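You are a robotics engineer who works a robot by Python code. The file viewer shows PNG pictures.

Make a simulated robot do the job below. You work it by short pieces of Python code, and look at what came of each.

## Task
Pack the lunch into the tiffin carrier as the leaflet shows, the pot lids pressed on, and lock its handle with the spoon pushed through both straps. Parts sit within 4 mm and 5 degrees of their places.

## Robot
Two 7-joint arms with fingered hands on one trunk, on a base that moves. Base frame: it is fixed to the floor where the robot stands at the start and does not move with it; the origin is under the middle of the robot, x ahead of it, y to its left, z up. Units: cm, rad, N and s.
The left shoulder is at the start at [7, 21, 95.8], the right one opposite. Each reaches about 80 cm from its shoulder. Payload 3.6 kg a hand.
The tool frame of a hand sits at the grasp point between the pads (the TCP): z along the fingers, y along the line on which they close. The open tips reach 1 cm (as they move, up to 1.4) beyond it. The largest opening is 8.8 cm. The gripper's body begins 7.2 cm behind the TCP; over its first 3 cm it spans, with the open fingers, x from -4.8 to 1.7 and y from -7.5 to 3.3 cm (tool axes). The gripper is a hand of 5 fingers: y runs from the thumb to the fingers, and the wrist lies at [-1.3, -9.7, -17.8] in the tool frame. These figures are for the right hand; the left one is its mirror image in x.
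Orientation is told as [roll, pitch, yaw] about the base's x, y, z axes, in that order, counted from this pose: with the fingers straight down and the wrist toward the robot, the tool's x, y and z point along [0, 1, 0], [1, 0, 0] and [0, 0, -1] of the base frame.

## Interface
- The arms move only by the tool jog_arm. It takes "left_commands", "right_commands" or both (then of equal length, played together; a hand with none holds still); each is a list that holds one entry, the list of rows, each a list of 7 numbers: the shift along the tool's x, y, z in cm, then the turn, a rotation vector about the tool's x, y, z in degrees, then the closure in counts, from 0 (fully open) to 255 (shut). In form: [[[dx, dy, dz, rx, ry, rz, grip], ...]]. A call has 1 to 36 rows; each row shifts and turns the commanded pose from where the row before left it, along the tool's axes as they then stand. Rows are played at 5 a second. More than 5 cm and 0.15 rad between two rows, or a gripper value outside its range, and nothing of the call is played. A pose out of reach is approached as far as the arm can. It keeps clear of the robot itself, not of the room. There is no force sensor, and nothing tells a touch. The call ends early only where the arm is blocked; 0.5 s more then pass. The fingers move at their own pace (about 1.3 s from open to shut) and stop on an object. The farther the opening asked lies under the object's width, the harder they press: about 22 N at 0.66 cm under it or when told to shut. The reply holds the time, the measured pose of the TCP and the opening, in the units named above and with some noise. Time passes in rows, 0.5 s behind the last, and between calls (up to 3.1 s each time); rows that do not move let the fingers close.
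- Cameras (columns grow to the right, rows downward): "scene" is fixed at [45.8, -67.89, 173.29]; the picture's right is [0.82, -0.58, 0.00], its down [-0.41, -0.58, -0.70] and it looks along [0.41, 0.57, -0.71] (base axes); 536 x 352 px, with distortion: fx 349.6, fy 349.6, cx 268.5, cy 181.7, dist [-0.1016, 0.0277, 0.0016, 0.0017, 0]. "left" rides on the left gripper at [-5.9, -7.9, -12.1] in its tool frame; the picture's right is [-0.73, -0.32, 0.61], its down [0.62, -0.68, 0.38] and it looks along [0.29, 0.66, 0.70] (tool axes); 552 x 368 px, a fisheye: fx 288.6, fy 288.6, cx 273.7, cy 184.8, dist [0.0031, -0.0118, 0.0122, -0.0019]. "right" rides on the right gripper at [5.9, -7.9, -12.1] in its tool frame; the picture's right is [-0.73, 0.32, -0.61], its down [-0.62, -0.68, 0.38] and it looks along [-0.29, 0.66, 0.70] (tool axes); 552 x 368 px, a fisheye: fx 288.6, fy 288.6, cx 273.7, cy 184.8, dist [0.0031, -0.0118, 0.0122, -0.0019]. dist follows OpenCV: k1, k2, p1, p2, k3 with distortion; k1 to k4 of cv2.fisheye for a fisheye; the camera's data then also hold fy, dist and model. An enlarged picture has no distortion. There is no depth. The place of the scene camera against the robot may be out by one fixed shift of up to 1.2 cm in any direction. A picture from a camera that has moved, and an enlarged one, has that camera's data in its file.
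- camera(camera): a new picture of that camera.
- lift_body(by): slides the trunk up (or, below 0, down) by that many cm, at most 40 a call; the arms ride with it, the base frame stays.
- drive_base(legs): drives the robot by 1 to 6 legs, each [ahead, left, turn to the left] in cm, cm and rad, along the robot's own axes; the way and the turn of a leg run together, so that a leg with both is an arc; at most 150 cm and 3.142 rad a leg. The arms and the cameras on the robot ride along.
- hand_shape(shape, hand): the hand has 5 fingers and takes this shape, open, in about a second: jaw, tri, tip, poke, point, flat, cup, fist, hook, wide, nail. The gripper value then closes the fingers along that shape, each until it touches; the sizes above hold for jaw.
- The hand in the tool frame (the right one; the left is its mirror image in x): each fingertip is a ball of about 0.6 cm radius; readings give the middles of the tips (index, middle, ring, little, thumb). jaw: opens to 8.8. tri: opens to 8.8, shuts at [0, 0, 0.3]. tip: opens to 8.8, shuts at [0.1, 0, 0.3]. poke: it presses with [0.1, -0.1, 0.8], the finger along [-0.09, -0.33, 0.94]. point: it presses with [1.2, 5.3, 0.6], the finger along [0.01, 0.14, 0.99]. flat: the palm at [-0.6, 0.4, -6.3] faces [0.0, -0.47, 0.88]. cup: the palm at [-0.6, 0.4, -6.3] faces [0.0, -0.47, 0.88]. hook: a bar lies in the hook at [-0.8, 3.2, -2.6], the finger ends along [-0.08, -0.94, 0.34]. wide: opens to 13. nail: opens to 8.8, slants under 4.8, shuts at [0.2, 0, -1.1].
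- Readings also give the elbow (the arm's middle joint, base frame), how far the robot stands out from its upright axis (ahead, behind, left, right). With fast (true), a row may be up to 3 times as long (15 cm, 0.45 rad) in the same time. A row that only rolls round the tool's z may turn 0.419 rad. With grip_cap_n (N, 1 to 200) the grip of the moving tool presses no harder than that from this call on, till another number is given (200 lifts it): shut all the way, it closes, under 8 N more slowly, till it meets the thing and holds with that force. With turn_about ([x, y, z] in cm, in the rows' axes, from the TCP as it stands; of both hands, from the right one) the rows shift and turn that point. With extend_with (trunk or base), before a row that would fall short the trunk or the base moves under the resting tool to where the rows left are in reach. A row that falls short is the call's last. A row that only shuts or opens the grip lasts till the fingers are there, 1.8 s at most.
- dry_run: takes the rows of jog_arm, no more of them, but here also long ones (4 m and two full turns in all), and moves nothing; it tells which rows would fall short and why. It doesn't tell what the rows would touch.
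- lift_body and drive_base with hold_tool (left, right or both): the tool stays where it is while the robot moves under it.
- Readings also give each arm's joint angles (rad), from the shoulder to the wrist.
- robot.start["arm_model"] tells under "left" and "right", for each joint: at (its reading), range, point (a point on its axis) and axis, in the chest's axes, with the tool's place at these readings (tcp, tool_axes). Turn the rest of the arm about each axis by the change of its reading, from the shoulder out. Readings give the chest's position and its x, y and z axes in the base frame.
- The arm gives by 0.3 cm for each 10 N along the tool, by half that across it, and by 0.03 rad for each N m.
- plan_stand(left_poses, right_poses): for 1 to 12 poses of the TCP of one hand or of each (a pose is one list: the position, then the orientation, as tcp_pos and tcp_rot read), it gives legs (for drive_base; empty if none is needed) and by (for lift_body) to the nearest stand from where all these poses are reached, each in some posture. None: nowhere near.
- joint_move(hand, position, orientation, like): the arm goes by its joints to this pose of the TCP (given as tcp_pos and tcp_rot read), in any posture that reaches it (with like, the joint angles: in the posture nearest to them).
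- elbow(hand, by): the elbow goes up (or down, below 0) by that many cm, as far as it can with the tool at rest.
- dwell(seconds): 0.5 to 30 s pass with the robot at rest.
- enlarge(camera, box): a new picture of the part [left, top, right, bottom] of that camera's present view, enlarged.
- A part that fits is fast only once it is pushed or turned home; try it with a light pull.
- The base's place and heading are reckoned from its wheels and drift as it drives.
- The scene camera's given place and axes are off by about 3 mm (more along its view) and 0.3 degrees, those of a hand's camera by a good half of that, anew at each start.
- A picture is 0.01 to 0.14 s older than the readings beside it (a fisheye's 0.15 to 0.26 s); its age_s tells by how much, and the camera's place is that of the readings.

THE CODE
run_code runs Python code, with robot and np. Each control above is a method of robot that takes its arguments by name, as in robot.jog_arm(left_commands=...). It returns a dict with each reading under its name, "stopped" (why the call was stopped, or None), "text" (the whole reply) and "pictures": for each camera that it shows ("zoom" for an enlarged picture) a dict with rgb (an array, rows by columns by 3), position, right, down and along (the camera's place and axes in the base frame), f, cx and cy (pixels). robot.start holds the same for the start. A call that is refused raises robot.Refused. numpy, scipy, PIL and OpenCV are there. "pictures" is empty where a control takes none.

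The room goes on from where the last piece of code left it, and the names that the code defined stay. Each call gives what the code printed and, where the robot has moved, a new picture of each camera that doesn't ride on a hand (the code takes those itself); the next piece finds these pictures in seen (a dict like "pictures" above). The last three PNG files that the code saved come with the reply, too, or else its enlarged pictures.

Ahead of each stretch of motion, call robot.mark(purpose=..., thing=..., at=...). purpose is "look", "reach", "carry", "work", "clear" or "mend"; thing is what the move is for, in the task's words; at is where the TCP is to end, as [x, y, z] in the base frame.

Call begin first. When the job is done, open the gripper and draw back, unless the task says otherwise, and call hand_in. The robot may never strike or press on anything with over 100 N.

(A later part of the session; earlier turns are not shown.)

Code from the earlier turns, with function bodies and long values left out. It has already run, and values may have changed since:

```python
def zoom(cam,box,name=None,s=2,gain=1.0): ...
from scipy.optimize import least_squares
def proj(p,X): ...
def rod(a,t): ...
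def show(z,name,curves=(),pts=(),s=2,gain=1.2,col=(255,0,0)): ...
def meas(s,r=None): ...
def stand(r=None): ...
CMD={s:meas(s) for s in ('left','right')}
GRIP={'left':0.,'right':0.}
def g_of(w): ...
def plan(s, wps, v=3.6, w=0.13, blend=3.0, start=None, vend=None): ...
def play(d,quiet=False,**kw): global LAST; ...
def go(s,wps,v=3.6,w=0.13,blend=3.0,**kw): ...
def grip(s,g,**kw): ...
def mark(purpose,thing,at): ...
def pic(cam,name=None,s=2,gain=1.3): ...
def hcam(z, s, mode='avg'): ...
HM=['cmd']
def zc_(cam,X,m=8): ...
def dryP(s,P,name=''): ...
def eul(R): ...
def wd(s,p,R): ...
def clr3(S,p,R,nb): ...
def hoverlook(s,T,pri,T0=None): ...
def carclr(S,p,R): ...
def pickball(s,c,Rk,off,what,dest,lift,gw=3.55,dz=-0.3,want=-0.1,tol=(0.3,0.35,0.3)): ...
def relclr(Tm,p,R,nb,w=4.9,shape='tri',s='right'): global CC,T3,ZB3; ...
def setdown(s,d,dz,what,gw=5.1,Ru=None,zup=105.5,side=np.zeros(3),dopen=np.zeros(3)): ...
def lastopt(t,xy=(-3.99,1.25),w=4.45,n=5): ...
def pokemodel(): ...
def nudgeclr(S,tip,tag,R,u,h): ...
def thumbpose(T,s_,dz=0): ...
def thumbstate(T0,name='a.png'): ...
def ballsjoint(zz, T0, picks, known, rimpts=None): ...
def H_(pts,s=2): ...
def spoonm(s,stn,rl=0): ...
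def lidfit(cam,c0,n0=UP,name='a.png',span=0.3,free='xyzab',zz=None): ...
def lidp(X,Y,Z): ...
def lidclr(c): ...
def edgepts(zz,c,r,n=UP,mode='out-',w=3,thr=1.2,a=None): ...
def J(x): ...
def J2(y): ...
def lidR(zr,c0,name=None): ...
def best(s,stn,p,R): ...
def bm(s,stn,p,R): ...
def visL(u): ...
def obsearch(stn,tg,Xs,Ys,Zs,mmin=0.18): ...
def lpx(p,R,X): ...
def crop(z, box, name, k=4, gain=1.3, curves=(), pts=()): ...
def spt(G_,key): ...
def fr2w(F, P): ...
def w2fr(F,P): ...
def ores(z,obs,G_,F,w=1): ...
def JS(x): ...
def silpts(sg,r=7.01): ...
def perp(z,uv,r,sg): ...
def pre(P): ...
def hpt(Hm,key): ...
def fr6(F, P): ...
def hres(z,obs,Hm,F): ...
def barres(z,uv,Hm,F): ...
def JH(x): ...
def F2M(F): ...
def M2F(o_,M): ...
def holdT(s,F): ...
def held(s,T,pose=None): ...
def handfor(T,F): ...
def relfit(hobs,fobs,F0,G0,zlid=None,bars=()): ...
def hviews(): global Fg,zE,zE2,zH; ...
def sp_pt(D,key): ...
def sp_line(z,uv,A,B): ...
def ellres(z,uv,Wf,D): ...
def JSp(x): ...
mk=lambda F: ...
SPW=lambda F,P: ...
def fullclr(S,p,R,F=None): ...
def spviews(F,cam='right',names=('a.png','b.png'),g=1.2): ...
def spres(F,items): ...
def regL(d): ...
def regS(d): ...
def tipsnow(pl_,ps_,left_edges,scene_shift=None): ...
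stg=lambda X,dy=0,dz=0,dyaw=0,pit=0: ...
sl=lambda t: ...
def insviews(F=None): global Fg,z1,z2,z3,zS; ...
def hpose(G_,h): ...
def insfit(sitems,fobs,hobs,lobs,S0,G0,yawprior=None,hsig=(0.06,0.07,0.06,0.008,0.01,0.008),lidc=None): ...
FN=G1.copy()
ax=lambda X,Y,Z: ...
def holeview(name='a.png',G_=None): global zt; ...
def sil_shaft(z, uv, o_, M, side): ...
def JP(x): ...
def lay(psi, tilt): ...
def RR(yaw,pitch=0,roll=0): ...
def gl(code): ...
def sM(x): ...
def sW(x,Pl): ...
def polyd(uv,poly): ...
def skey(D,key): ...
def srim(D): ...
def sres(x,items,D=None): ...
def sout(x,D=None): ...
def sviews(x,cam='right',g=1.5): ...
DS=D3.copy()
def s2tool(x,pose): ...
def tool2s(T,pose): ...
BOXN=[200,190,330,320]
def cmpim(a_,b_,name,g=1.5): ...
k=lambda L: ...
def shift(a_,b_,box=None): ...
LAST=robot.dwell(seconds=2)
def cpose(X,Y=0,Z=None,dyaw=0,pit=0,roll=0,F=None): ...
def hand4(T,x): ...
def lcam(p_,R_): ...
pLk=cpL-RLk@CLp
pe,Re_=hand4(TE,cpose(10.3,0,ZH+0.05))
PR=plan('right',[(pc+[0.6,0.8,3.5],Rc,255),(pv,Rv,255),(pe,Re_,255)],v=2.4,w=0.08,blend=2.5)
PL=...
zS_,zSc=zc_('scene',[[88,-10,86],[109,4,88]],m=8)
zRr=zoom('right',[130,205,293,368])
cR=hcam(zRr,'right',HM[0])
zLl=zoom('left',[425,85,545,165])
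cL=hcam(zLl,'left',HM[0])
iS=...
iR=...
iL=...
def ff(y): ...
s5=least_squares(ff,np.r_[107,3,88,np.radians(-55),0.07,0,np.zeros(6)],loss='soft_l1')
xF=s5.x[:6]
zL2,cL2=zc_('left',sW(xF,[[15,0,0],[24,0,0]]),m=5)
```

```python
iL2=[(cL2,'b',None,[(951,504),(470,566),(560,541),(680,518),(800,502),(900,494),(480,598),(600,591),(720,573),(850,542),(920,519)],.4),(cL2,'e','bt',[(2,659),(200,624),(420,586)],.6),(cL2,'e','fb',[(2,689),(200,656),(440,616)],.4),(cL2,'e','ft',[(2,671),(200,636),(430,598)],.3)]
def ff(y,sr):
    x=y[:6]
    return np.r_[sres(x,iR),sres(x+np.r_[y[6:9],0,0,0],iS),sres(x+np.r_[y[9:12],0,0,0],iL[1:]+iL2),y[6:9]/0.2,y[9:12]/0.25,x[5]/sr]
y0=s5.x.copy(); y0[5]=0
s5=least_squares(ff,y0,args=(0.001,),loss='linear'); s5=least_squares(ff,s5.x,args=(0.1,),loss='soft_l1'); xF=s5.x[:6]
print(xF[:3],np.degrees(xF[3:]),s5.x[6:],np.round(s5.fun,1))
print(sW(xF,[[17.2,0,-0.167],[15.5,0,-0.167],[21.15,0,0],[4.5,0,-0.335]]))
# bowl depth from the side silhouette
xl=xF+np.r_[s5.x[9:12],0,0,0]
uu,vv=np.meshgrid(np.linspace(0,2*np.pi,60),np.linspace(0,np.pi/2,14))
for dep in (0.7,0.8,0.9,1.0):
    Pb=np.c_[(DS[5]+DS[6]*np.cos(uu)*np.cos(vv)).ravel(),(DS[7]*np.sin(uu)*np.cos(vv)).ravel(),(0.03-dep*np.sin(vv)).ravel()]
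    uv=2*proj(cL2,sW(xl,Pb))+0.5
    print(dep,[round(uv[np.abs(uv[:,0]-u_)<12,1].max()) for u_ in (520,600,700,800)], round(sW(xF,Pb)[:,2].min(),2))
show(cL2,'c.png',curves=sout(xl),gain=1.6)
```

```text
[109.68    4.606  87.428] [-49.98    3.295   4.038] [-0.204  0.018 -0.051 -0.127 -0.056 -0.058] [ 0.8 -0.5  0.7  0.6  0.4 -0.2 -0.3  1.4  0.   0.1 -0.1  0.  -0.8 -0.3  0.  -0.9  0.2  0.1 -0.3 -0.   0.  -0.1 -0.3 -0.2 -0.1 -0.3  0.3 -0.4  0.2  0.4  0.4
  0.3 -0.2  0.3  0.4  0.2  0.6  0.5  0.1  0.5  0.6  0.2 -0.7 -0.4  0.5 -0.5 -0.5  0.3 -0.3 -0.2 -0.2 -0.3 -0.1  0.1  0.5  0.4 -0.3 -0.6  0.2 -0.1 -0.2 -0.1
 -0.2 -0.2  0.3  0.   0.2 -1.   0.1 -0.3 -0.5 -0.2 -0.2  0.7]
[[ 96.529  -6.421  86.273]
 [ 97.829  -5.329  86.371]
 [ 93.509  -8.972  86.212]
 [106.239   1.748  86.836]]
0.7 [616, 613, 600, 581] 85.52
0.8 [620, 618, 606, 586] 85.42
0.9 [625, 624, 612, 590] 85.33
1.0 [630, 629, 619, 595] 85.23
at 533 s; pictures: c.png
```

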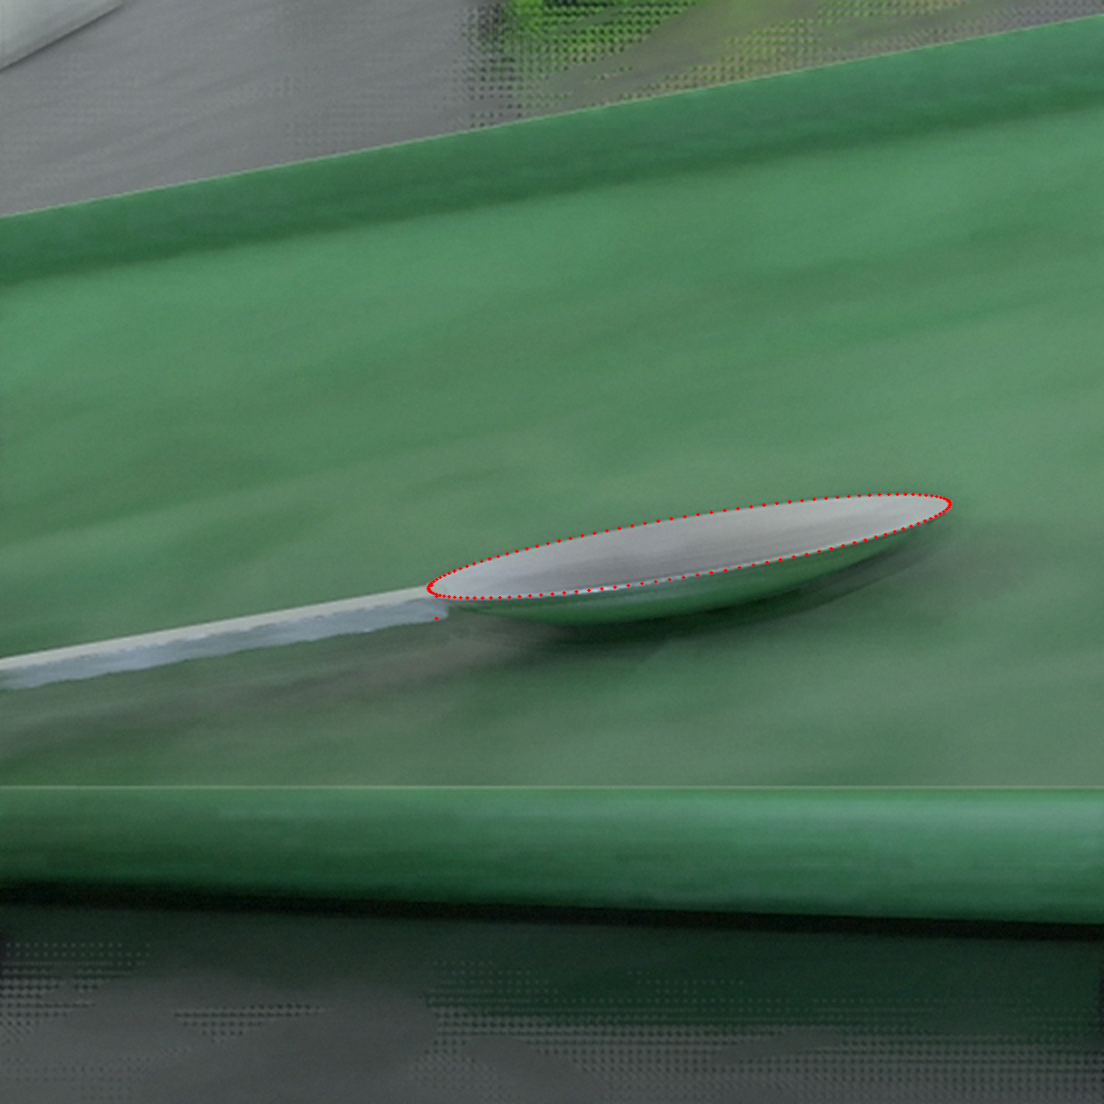

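```python
Rg=RR(np.degrees(xF[3])-3.3)@rod(np.array([0,1.,0]),np.radians(3.3))
print(Rg[:,0])
pg=sW(xF,[17.1,0.1,-0.167])[0]; pg[2]=86.5
P=plan('right',[(pg+[0.3,1.0,6.5],RR(-44)@rod(np.array([0,1.,0]),np.radians(3.3)),g_of(2.9)),(pg+[0,0,1.3],Rg,g_of(2.9))],v=2.6,w=0.125,blend=2.5)
print(len(P),[round(bm('right',stand(),p_,R_),2) for p_,R_,g_ in P])
for p_,R_,g_ in P[::3]:
    cam_=p_+R_@[5.9,-7.9,-12.1]; wr_=p_+R_@[-1.3,-9.7,-17.8]
    print(np.round(p_,1),round(np.linalg.norm(cam_[:2]-FN[:2]),1),round(np.linalg.norm(wr_[:2]-FN[:2]),1),round(g_))
dryP('right',P,'pick')
```

```text
[0.8   0.597 0.058]
13 [np.float64(0.43), np.float64(0.41), np.float64(0.41), np.float64(0.4), np.float64(0.4), np.float64(0.41), np.float64(0.39), np.float64(0.36), np.float64(0.37), np.float64(0.4), np.float64(0.43), np.float64(0.47), np.float64(0.48)]
[ 99.2   1.3 103.9] 23.5 31.5 251
[ 98.5  -0.8 100.5] 22.5 30.0 226
[97.8 -3.  96.9] 22.4 28.4 200
[97.  -5.2 93. ] 23.7 27.0 174
[96.7 -6.4 87.8] 25.0 26.6 171
dry pick every row is in reach
at 533 s; pictures: scene
```

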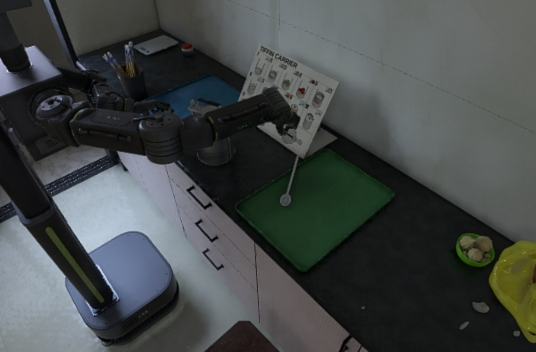

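```python
mark('mend','spoon',pg)
play({'right':P})
print(LAST['right_fingertips'])
```

```text
t 536.9 stopped None chest [34.66, 42.1, 122.21]
  right [96.66, -6.83, 87.75] [3.3, 0.1, -53.3] w 2.94 q [1.48, 1.06, -2.04, 1.15, 1.01, -0.83, 1.57] elb [62.83, -1.1, 119.59]
  lag [-0.01 -0.4  -0.05] [ 0.11  0.05 -0.  ]
[[0.73, 1.95, 0.26], [-0.77, 2.04, 0.34], [-2.04, -0.52, -4.66], [-3.07, -0.72, -5.3], [-0.02, -2.09, 0.15]]
at 537 s; pictures: scene
```

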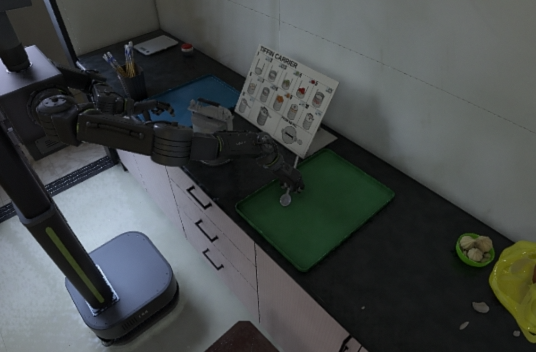

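```python
cA,cB=sviews(xF)
zL2,cL2=zc_('left',sW(xF,[[12,0,0],[24,0,0],[17,0,3]]),m=5); show(cL2,'a.png',gain=1.6)
for k_ in ('btT','ftT','btS','ftS','fbS'): print(k_,np.round(2*proj(cA,sW(xF,skey(DS,k_))).ravel()+0.5))
for k_ in ('btJ','ftJ'): print(k_,np.round(2*proj(cB,sW(xF,skey(DS,k_))).ravel()+0.5))
```

```text
btT [356. 397.]
ftT [308. 409.]
btS [512. 468.]
ftS [395. 502.]
fbS [404. 543.]
btJ [851. 665.]
ftJ [829. 743.]
at 537 s; pictures: b.png, c.png, a.png
```

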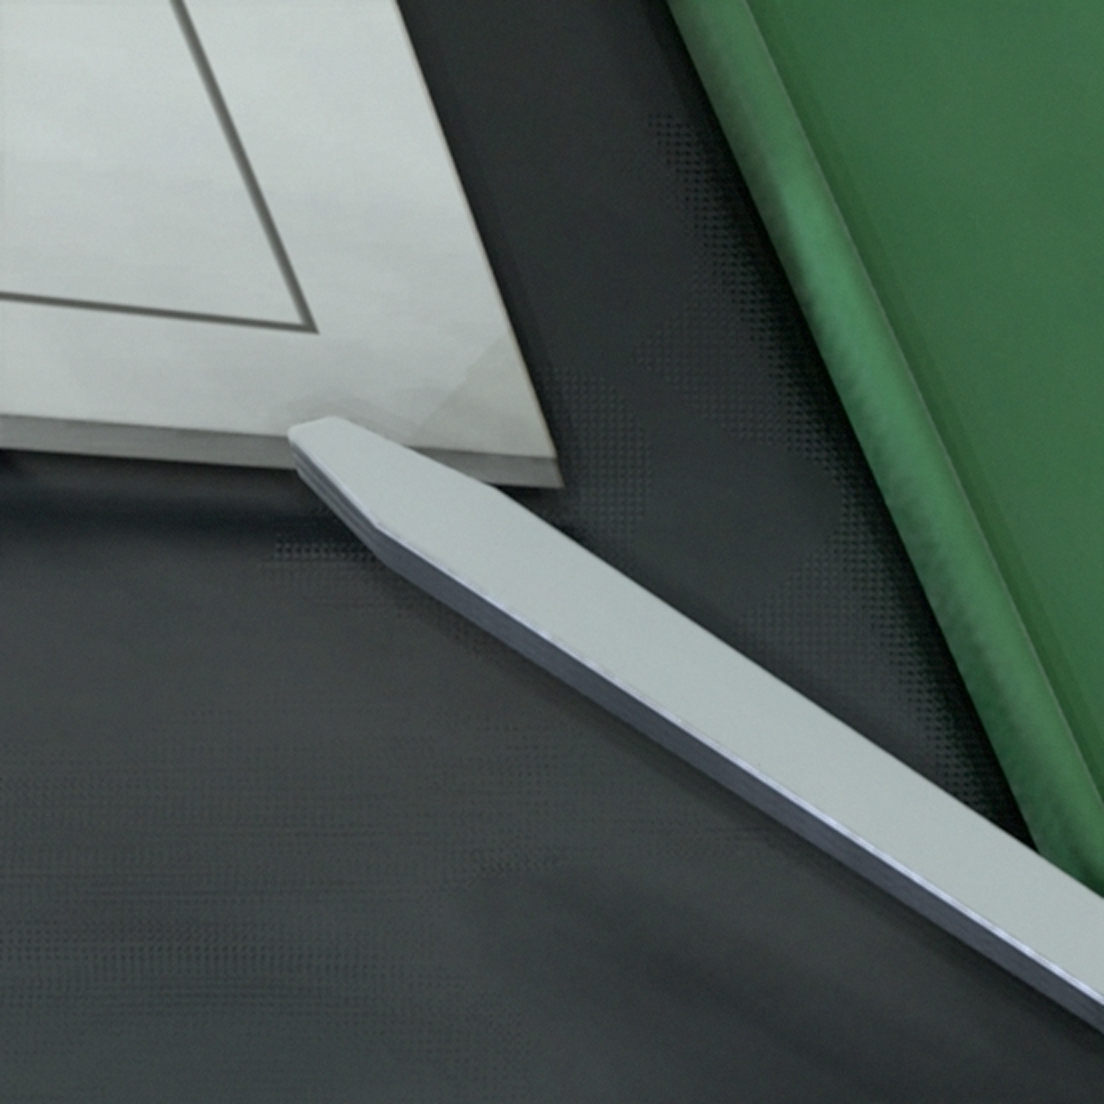

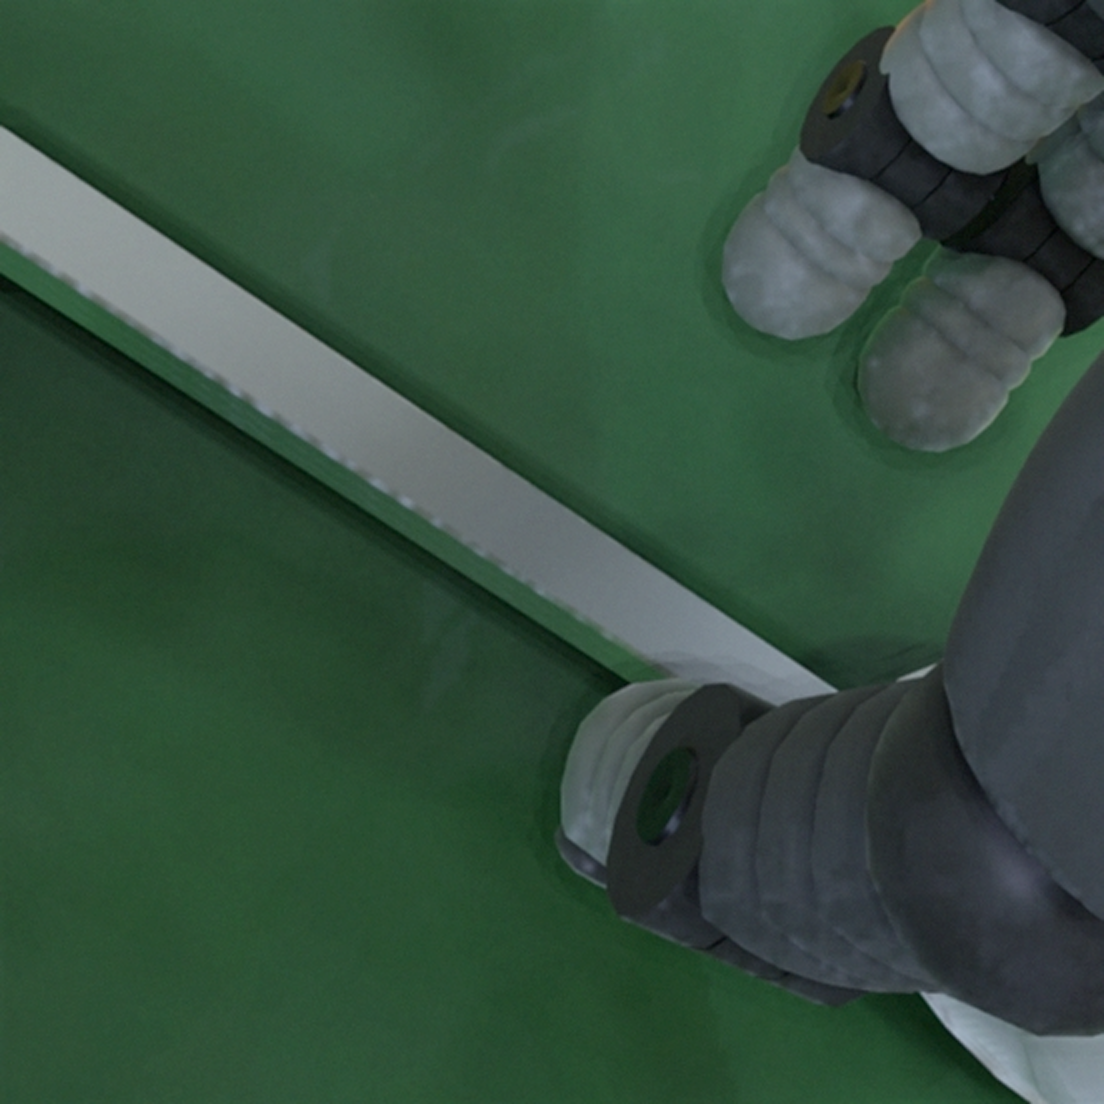

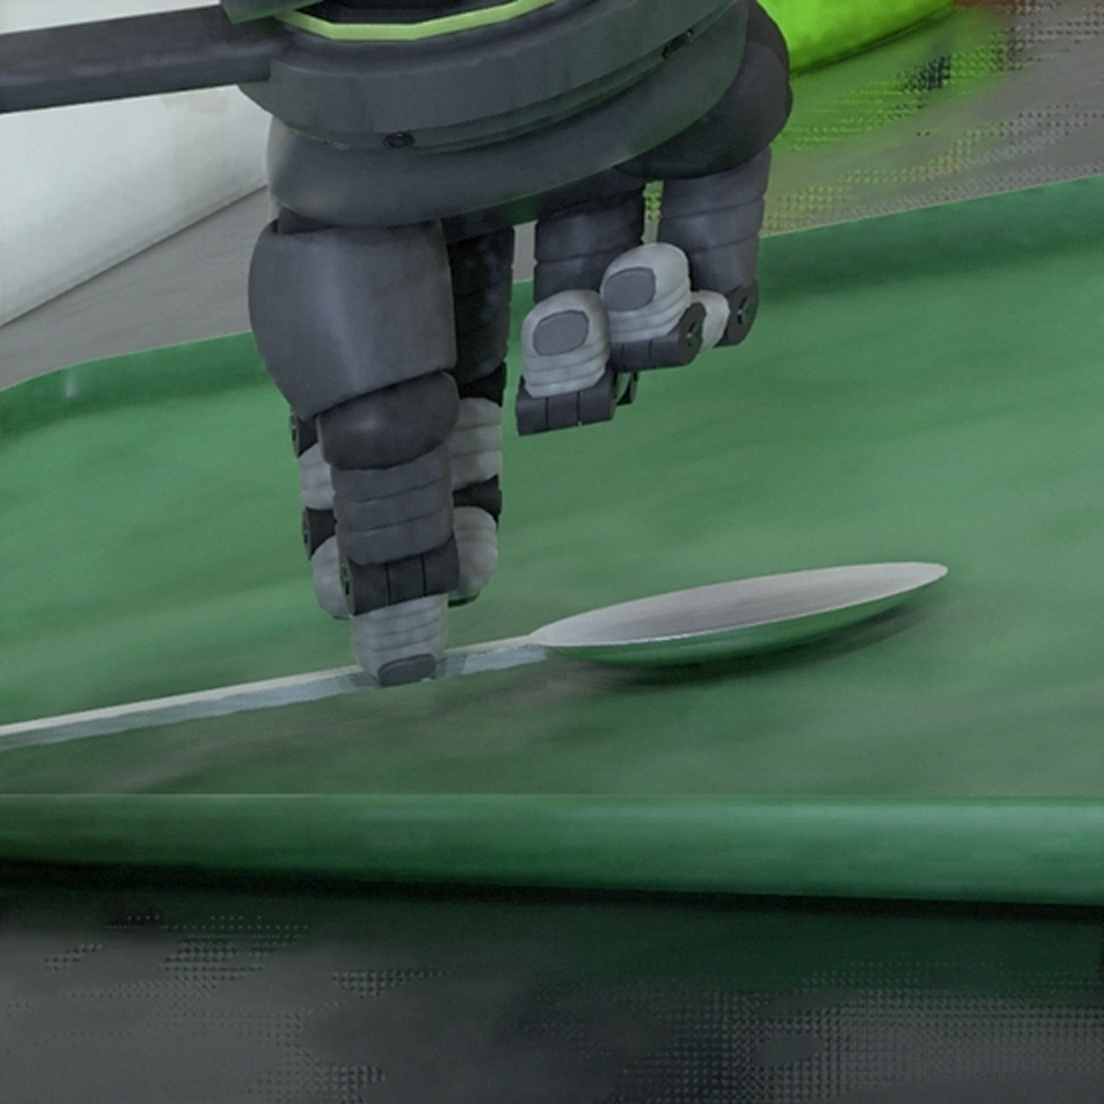

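```python
itG=[(cA,'p','btT',[(335,415)],0.4),(cA,'p','ftT',[(288,429)],0.4),(cA,'p','btS',[(494,487)],0.3),(cA,'p','ftS',[(378,526)],0.3),(cA,'p','fbS',[(386,564)],0.3),
(cA,'e','bt',[(700,626),(900,761),(1100,896)],0.7),(cA,'e','ft',[(700,733),(900,864),(1100,996)],0.4),(cA,'e','fb',[(700,770),(900,900),(1100,1030)],0.5),
(cB,'e','bt',[(2,126),(400,396),(835,689)],0.7),(cB,'e','ft',[(2,237),(400,499),(660,668)],0.5),(cB,'e','fb',[(2,274),(400,533),(628,681)],0.5),
(cB,'b',None,[(920,994),(960,1042),(1030,1102),(897,680),(935,664)],0.4)]
for sp in (1,0.002):
    sG=least_squares(lambda x:np.r_[sres(x,itG),(x[5]-xF[5])/0.03,(x[4]-xF[4])/sp],xF,loss='soft_l1'); xG=sG.x
    print(xG[:3],np.degrees(xG[3:]),np.abs(sG.fun).max(),sW(xG,[17.1,0,-0.167]))
    TG=s2tool(xG,CMD['right']); print(' tcp in spoon',-TG[0]@TG[1])
for t_ in (0,1,4): print('tip in spoon',np.round((np.array(LAST['right_fingertips'][t_])-TG[0])@TG[1],2))
LAST=robot.dwell(seconds=0.5) if False else LAST
zz=robot.camera(camera='right'); print({k_:zz[k_] for k_ in zz if 'right' in k_ and 'tcp' in k_}, zz['pictures']['right']['position'], CMD['right'][0]+CMD['right'][1]@[5.9,-7.9,-12.1])
```

```text
[109.342   4.685  87.584] [-50.09    3.509   4.469] 0.5007470445511469 [[96.249 -6.249 86.371]]
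 tcp in spoon [16.808  0.299  1.274]
[109.371   4.688  87.554] [-50.202   3.298   4.548] 0.5319768189808541 [[96.254 -6.223 86.404]]
 tcp in spoon [16.834  0.316  1.245]
tip in spoon [16.21  2.32  1.15]
tip in spoon [17.71  2.33  1.07]
tip in spoon [16.74 -1.75  0.92]
{} [ 96.32   2.5  100.3 ] [ 96.11    3.005 100.22 ]
at 537 s; pictures: none, as the robot has not moved
```

```python
pc,Rc=CMD['right']
tgt=sW(xG,[17.15,0.06,-0.167+0.20])[0]; print(tgt-pc)
mark('mend','spoon',tgt)
go('right',[(tgt,Rc,GRIP['right'])],v=0.45,w=0.05)
print(LAST['right_fingertips'])
```

```text
[-0.415  0.112 -1.204]
t 538.2 stopped None chest [34.66, 42.1, 122.21]
  right [96.34, -6.54, 86.48] [3.3, 0.1, -53.3] w 2.94 q [1.46, 1.06, -2.04, 1.16, 0.99, -0.82, 1.6] elb [63.22, -1.78, 118.9]
  lag [ 0.08 -0.22 -0.12] [ 0.11  0.05 -0.  ]
[[0.73, 1.95, 0.26], [-0.77, 2.04, 0.34], [-2.04, -0.52, -4.66], [-3.07, -0.72, -5.3], [-0.02, -2.09, 0.15]]
at 538 s; pictures: scene
```

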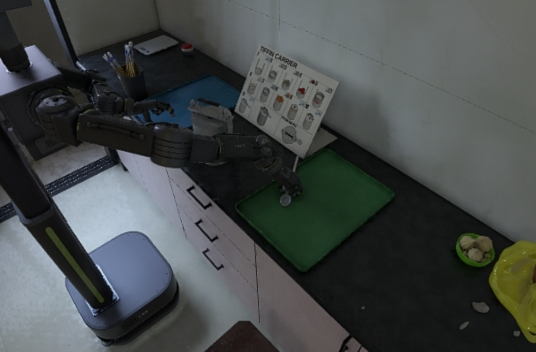

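```python
cA,cB=sviews(xG)
zL2,cL2=zc_('left',sW(xF,[[14,0,0],[22,0,0],[17,0,2]]),m=4); show(cL2,'a.png',gain=1.7)
for k_ in ('btT','ftT','btS','ftS','fbS'): print(k_,np.round(2*proj(cA,sW(xG,skey(DS,k_))).ravel()+0.5))
for k_ in ('btJ','ftJ'): print(k_,np.round(2*proj(cB,sW(xG,skey(DS,k_))).ravel()+0.5))
```

```text
btT [358. 397.]
ftT [307. 405.]
btS [515. 476.]
ftS [394. 500.]
fbS [405. 546.]
btJ [850. 684.]
ftJ [830. 763.]
at 538 s; pictures: b.png, c.png, a.png
```

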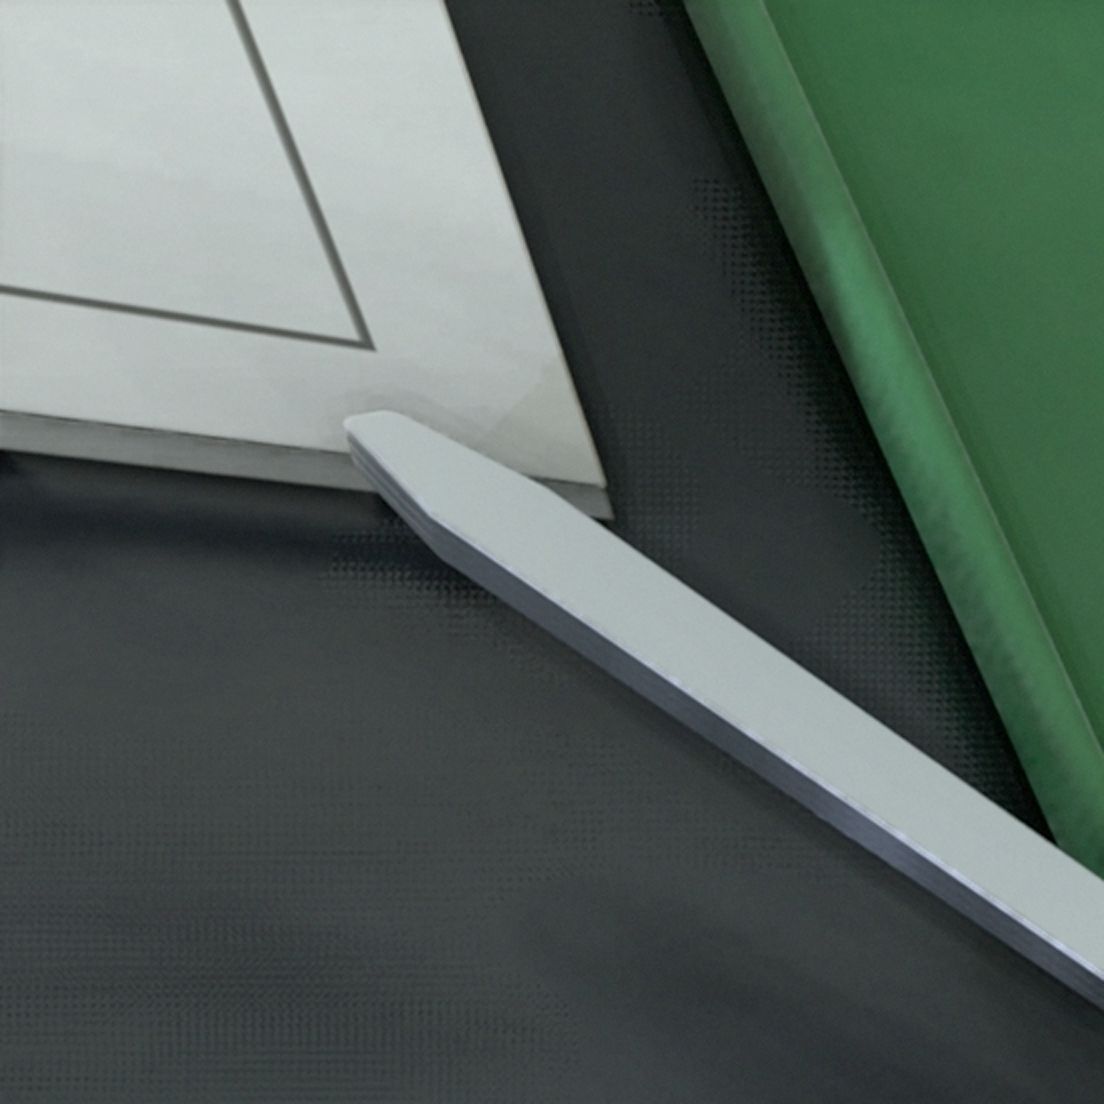

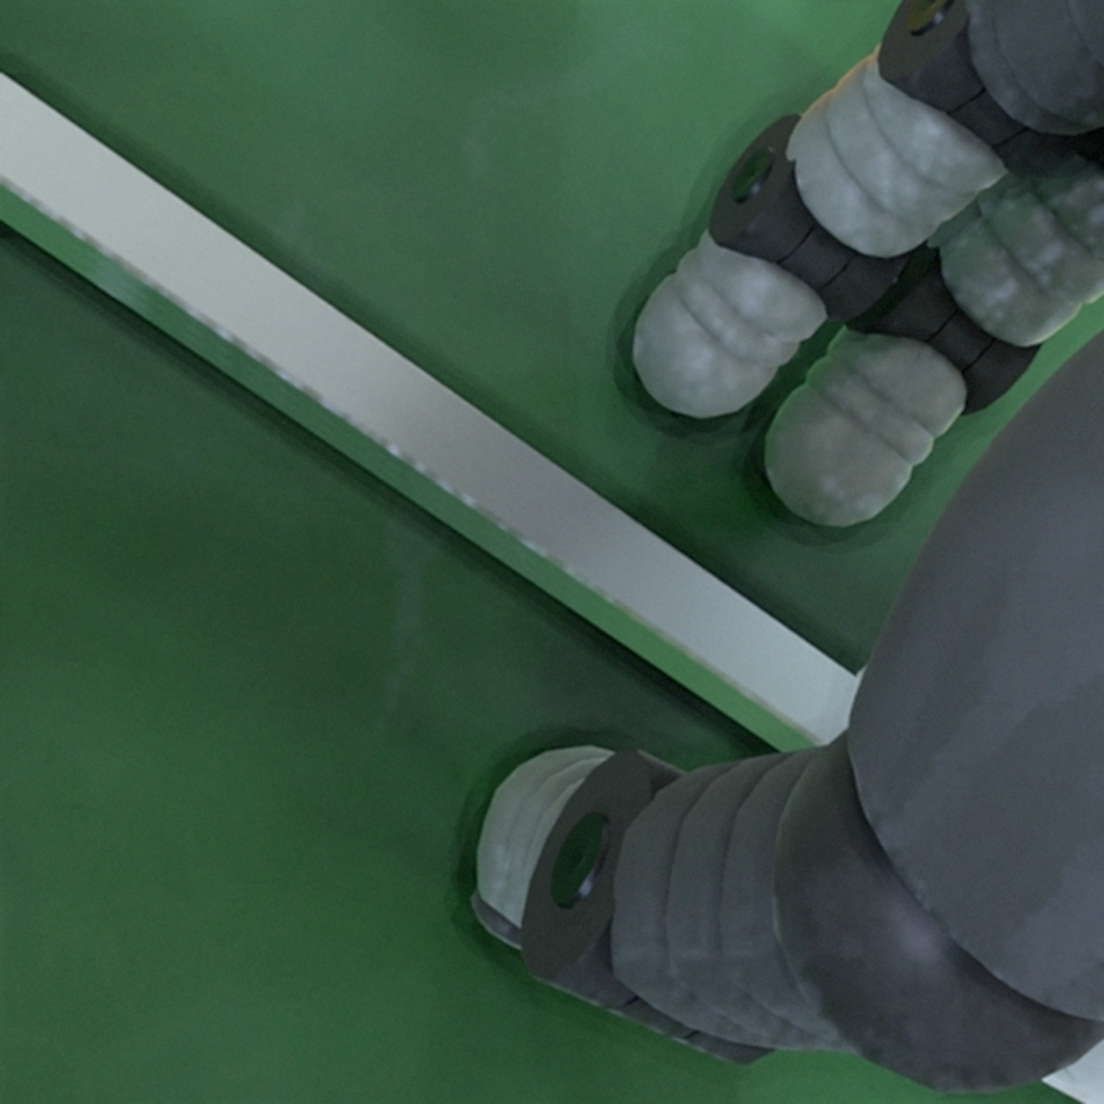

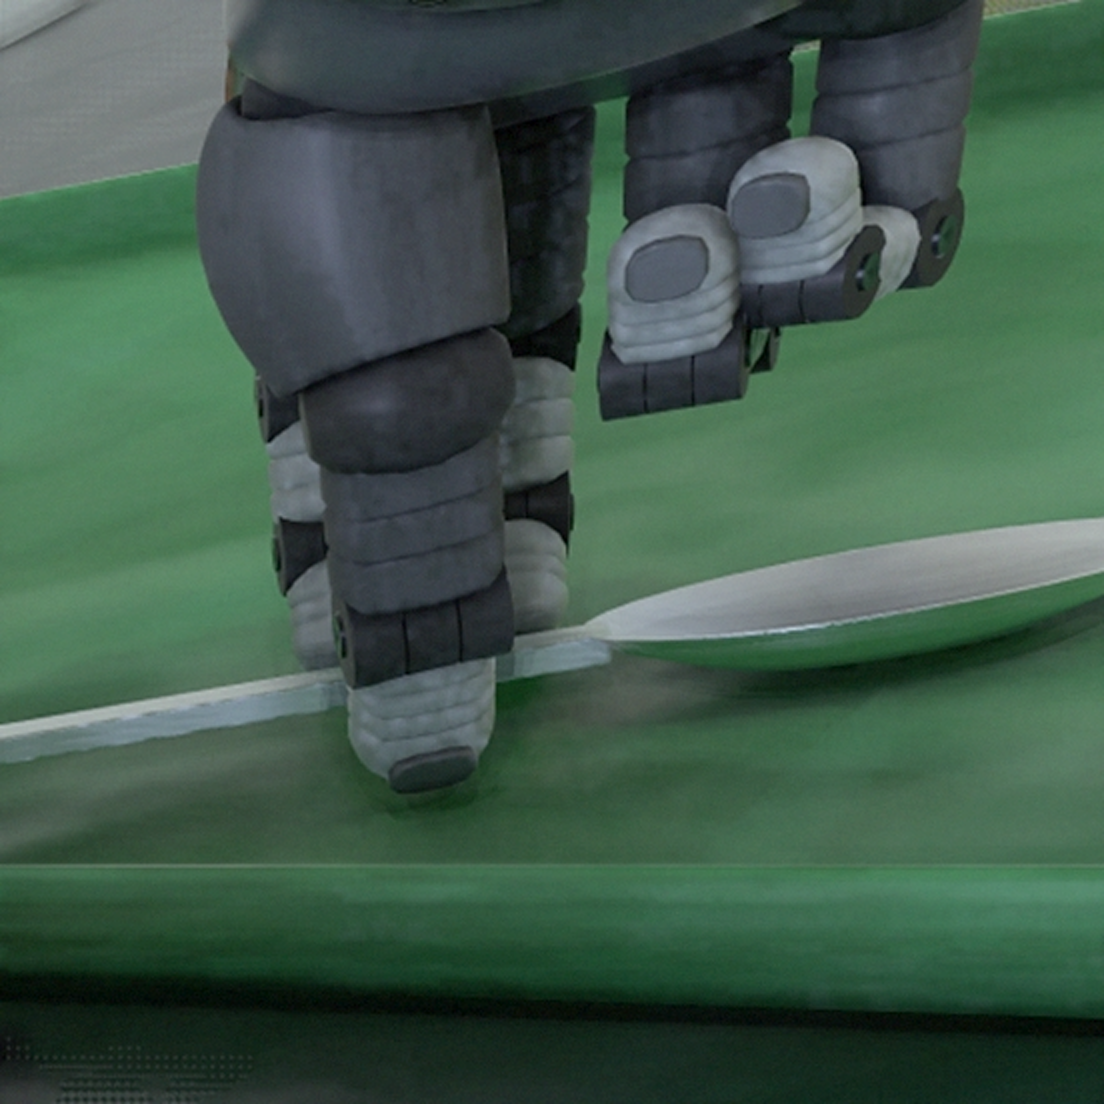

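```python
itH=[(cA,'p','btT',[(392,408)],0.4),(cA,'p','ftT',[(343,419)],0.4),(cA,'p','btS',[(554,484)],0.3),(cA,'p','ftS',[(435,518)],0.3),(cA,'p','fbS',[(441,559)],0.3),
(cA,'e','bt',[(800,665),(1100,877)],0.7),(cA,'e','ft',[(800,772),(1100,980)],0.4),(cA,'e','fb',[(800,808),(1100,1010)],0.5),
(cB,'e','bt',[(2,73),(400,354)],0.7),(cB,'p','btJ',[(857,677)],0.5),(cB,'e','ft',[(2,180),(400,455),(815,742)],0.5),(cB,'e','fb',[(2,220),(400,492),(785,750)],0.5),
(cB,'b',None,[(1043,1080),(1090,1102)],0.4)]
sH=least_squares(lambda x:np.r_[sres(x,itH),(x[5]-xF[5])/0.03,(x[4]-xF[4])/0.002],xF,loss='soft_l1'); xH=sH.x
print(xH[:3],np.degrees(xH[3:]),np.abs(sH.fun).max())
TH_=s2tool(xH,CMD['right']); tcs=-TH_[0]@TH_[1]; print(' tcp in spoon',tcs)
for t_ in (0,1,4): print('tip in spoon',np.round((np.array(LAST['right_fingertips'][t_])-TH_[0])@TH_[1],2))
BOXT=[0,22,76,98]
ref0T=zoom('right',BOXT); ref0N=zoom('right',BOXN)
if abs(tcs[1])<0.3 and -0.15<tcs[2]<0.13:
    mark('mend','spoon',CMD['right'][0])
    grip('right',255,grip_cap_n=7)
    print(LAST['right_fingertips'])
```

```text
[109.372   4.561  87.492] [-50.109   3.316   3.849] 0.9498036562938181
 tcp in spoon [17.066 -0.069  0.087]
tip in spoon [16.44  1.93 -0.03]
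tip in spoon [17.95  1.94 -0.11]
tip in spoon [16.97 -2.14 -0.21]
t 540.3 stopped None chest [34.67, 42.09, 122.21]
  right [96.33, -6.53, 86.46] [3.3, 0.1, -53.3] w 0.26 q [1.46, 1.06, -2.04, 1.16, 0.98, -0.82, 1.6] elb [63.22, -1.78, 118.9]
  lag [ 0.07 -0.21 -0.14] [ 0.11  0.05 -0.  ]
[[0.73, 0.56, 0.39], [-0.8, 0.52, 0.3], [-2.05, -0.72, -5.08], [-2.99, -0.51, -5.58], [0.07, -1.11, 0.24]]
at 540 s; pictures: scene, 1670_zoom.png, 1671_zoom.png
```

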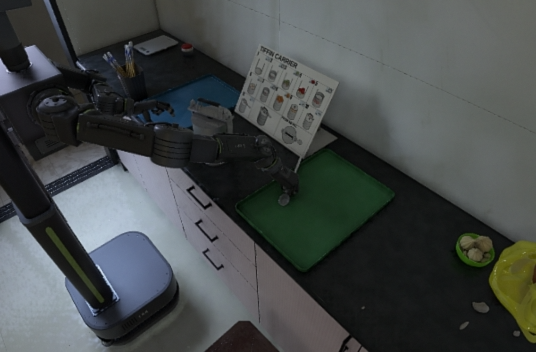

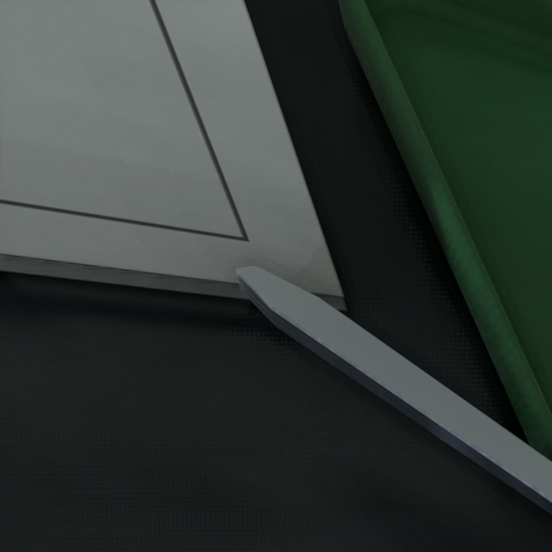

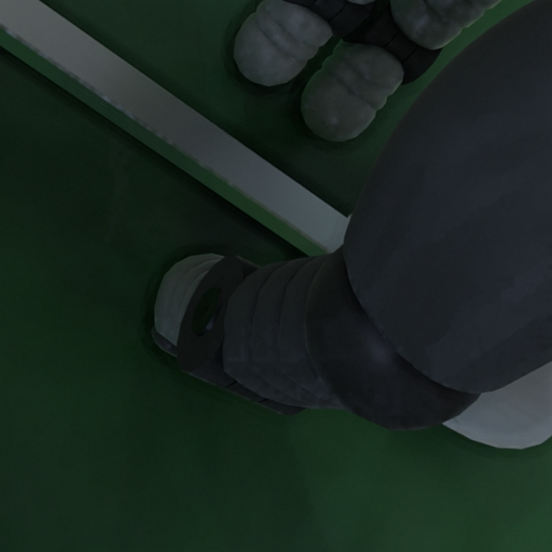

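```python
ref1T=zoom('right',BOXT); ref1N=zoom('right',BOXN)
cmpim(ref0T,ref1T,'b.png'); cmpim(ref0N,ref1N,'c.png',g=1.8)
zL2,cL2=zc_('left',sW(xF,[[14,0,0],[22,0,0],[17,0,2]]),m=4); show(cL2,'a.png',gain=1.7)
```

```text
at 540 s; pictures: b.png, c.png, a.png
```

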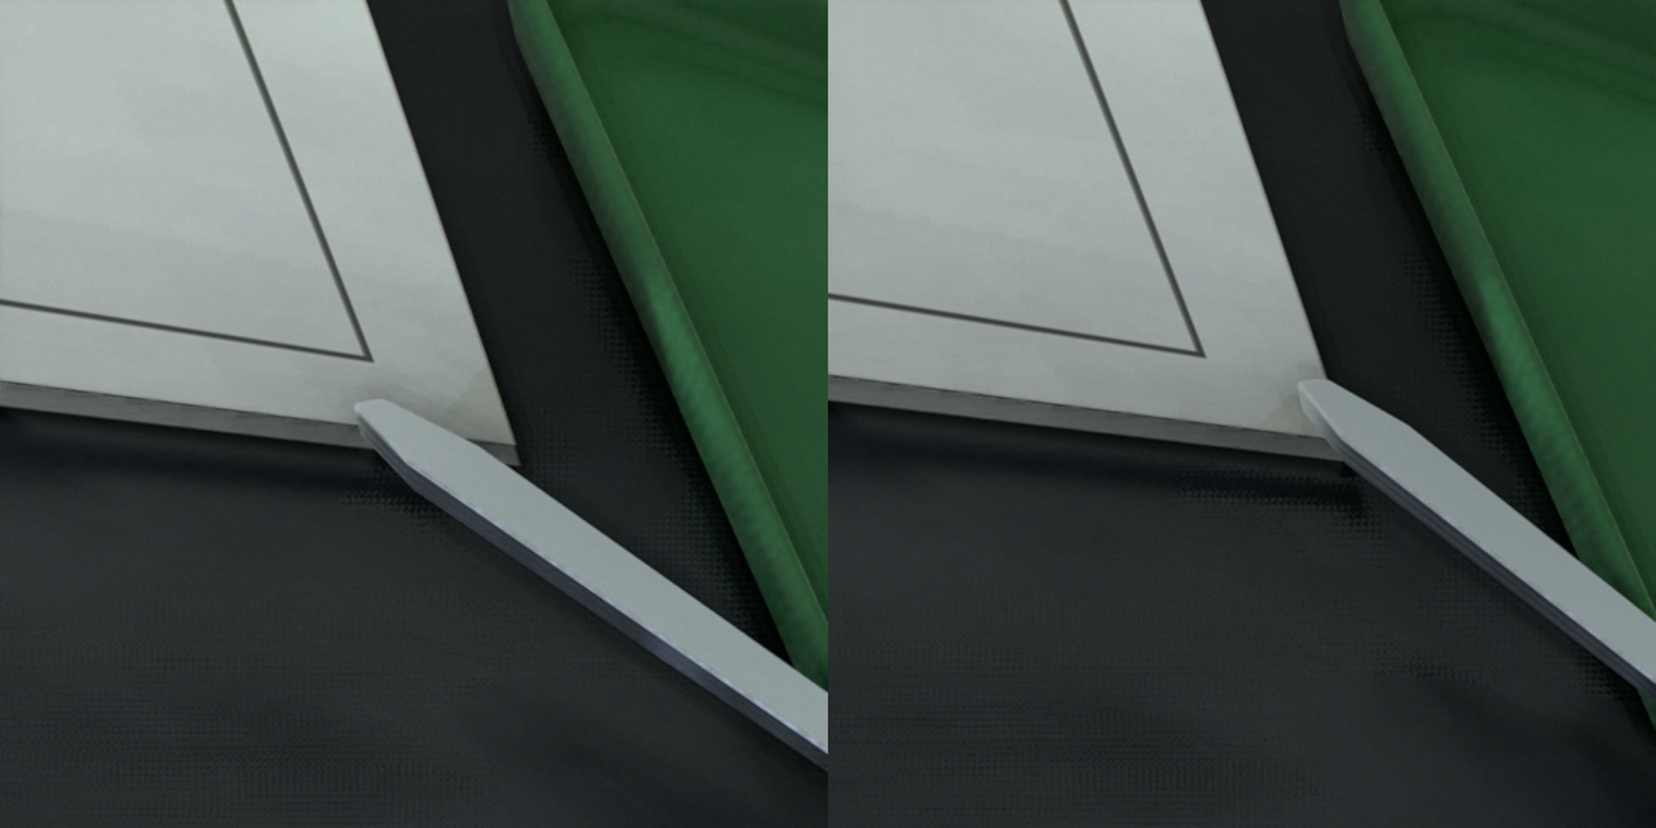

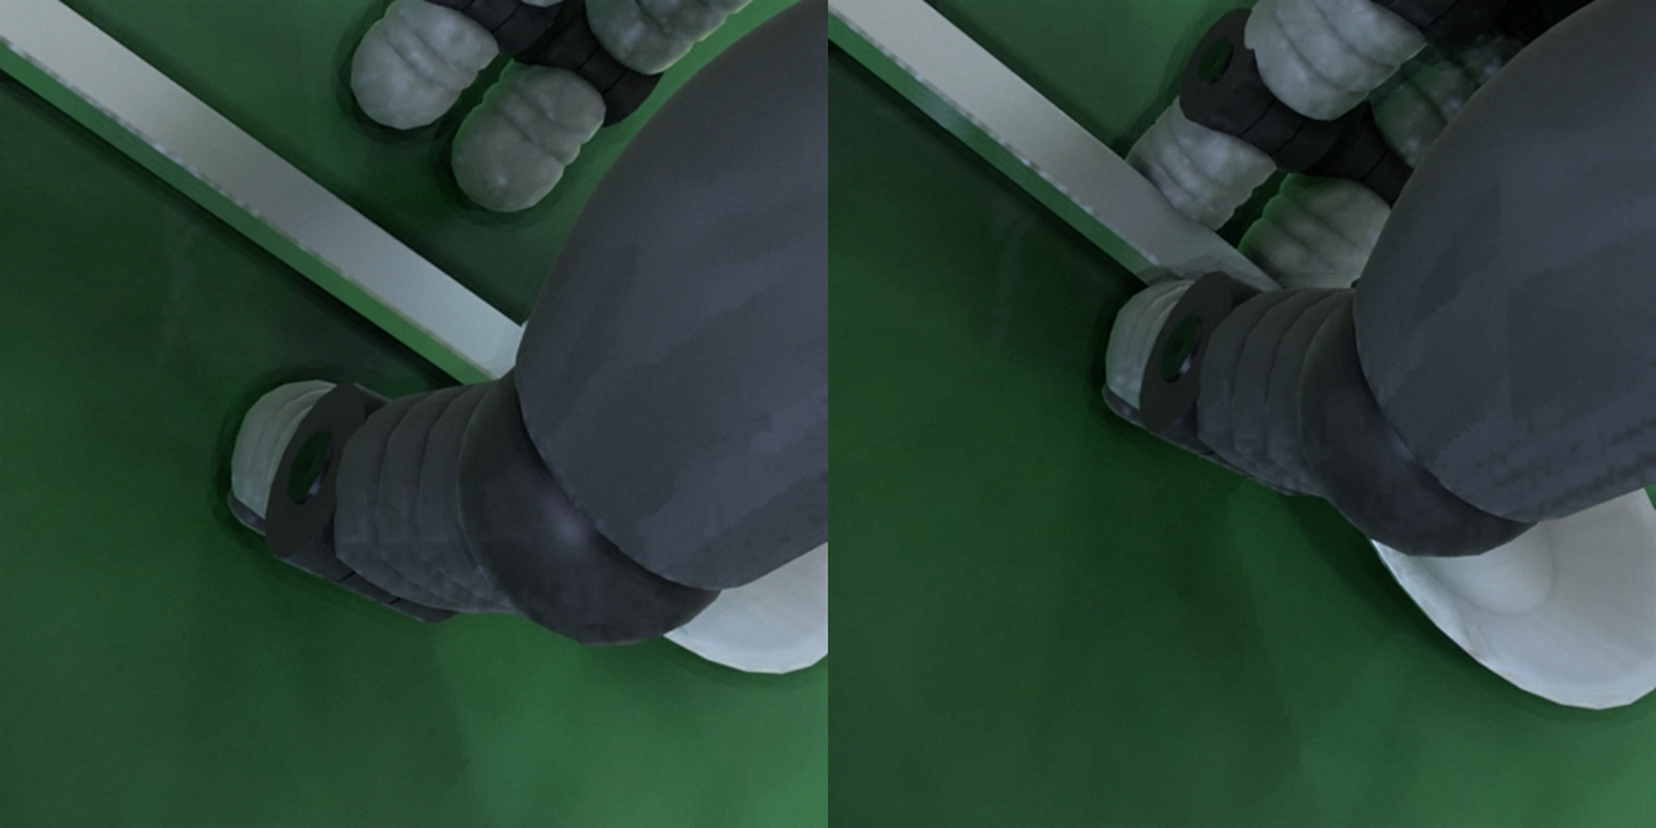

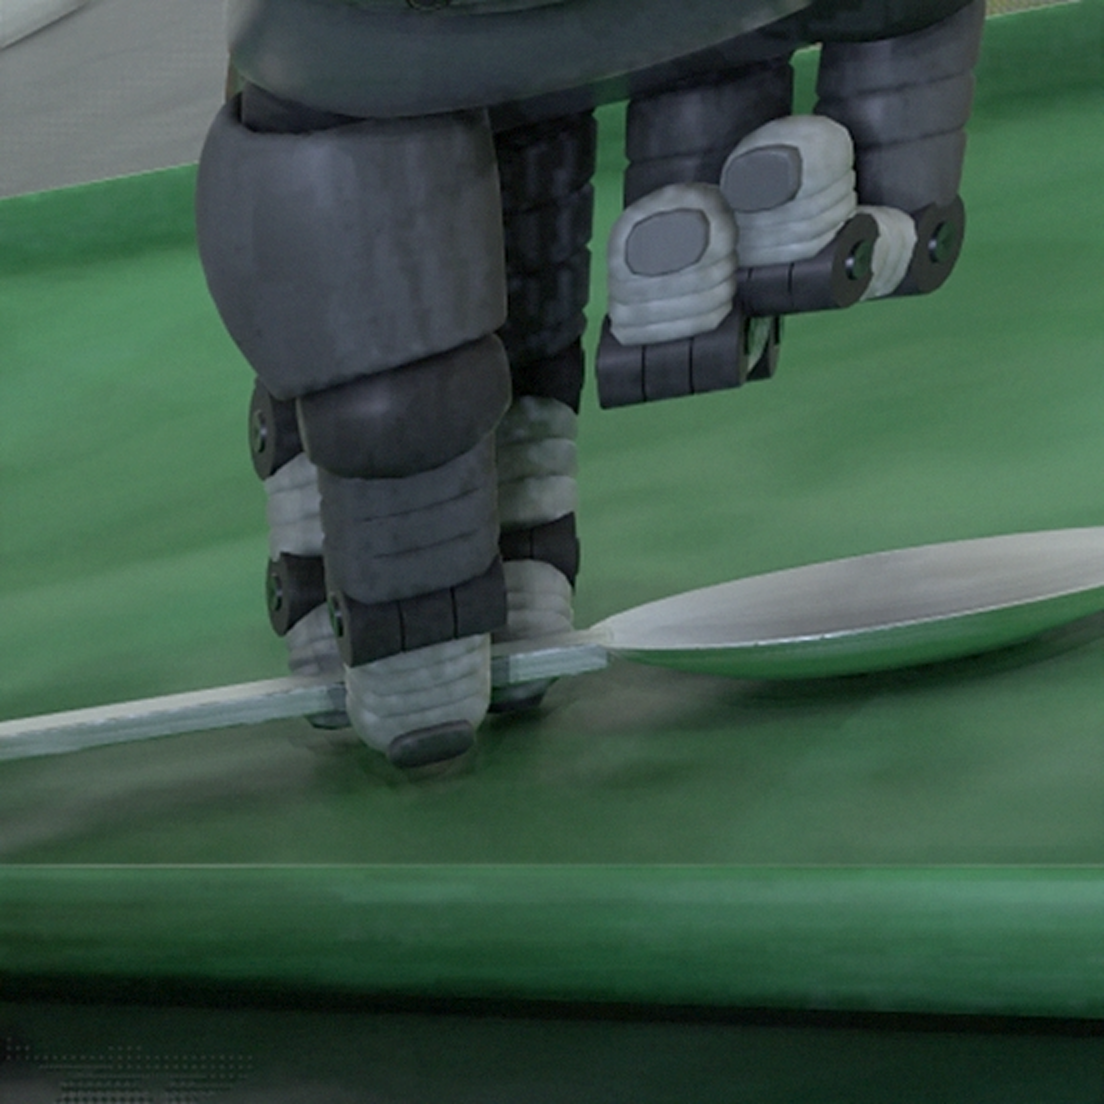

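```python
pc,Rc=CMD['right']
tgt=pc+np.array([-0.6,-0.3,3.2])
mark('carry','spoon',tgt)
go('right',[(tgt,Rc,255)],v=0.8,w=0.05)
print(LAST['right_fingertips'])
```

```text
t 541.9 stopped None chest [34.67, 42.09, 122.21]
  right [95.55, -6.77, 89.61] [3.3, 0.1, -53.3] w 0.2 q [1.52, 1.14, -2.01, 1.26, 0.97, -0.9, 1.57] elb [61.63, -2.69, 120.04]
  lag [-0.11 -0.15 -0.19] [ 0.11  0.05 -0.  ]
[[0.73, 0.56, 0.39], [-0.77, 0.52, 0.41], [-2.09, -0.41, -5.55], [-3.1, -0.52, -5.96], [0.0, -0.96, 0.25]]
at 542 s; pictures: scene
```

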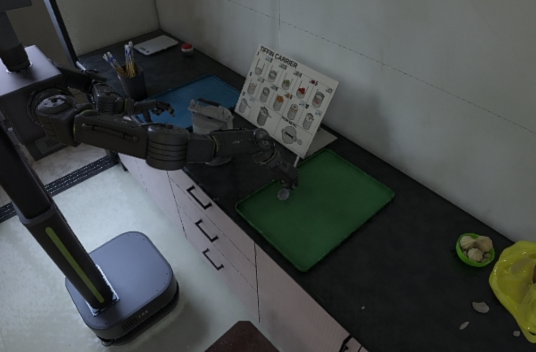

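```python
ref2T=zoom('right',BOXT); ref2N=zoom('right',BOXN)
cmpim(ref1T,ref2T,'b.png'); cmpim(ref1N,ref2N,'c.png',g=1.8)
zL2,cL2=zc_('left',sW(xF,[[6,0,3],[24,0,3],[17,0,5]])+[-0.6,-0.3,0],m=4); show(cL2,'a.png',gain=1.7)
```

```text
at 542 s; pictures: b.png, c.png, a.png
```

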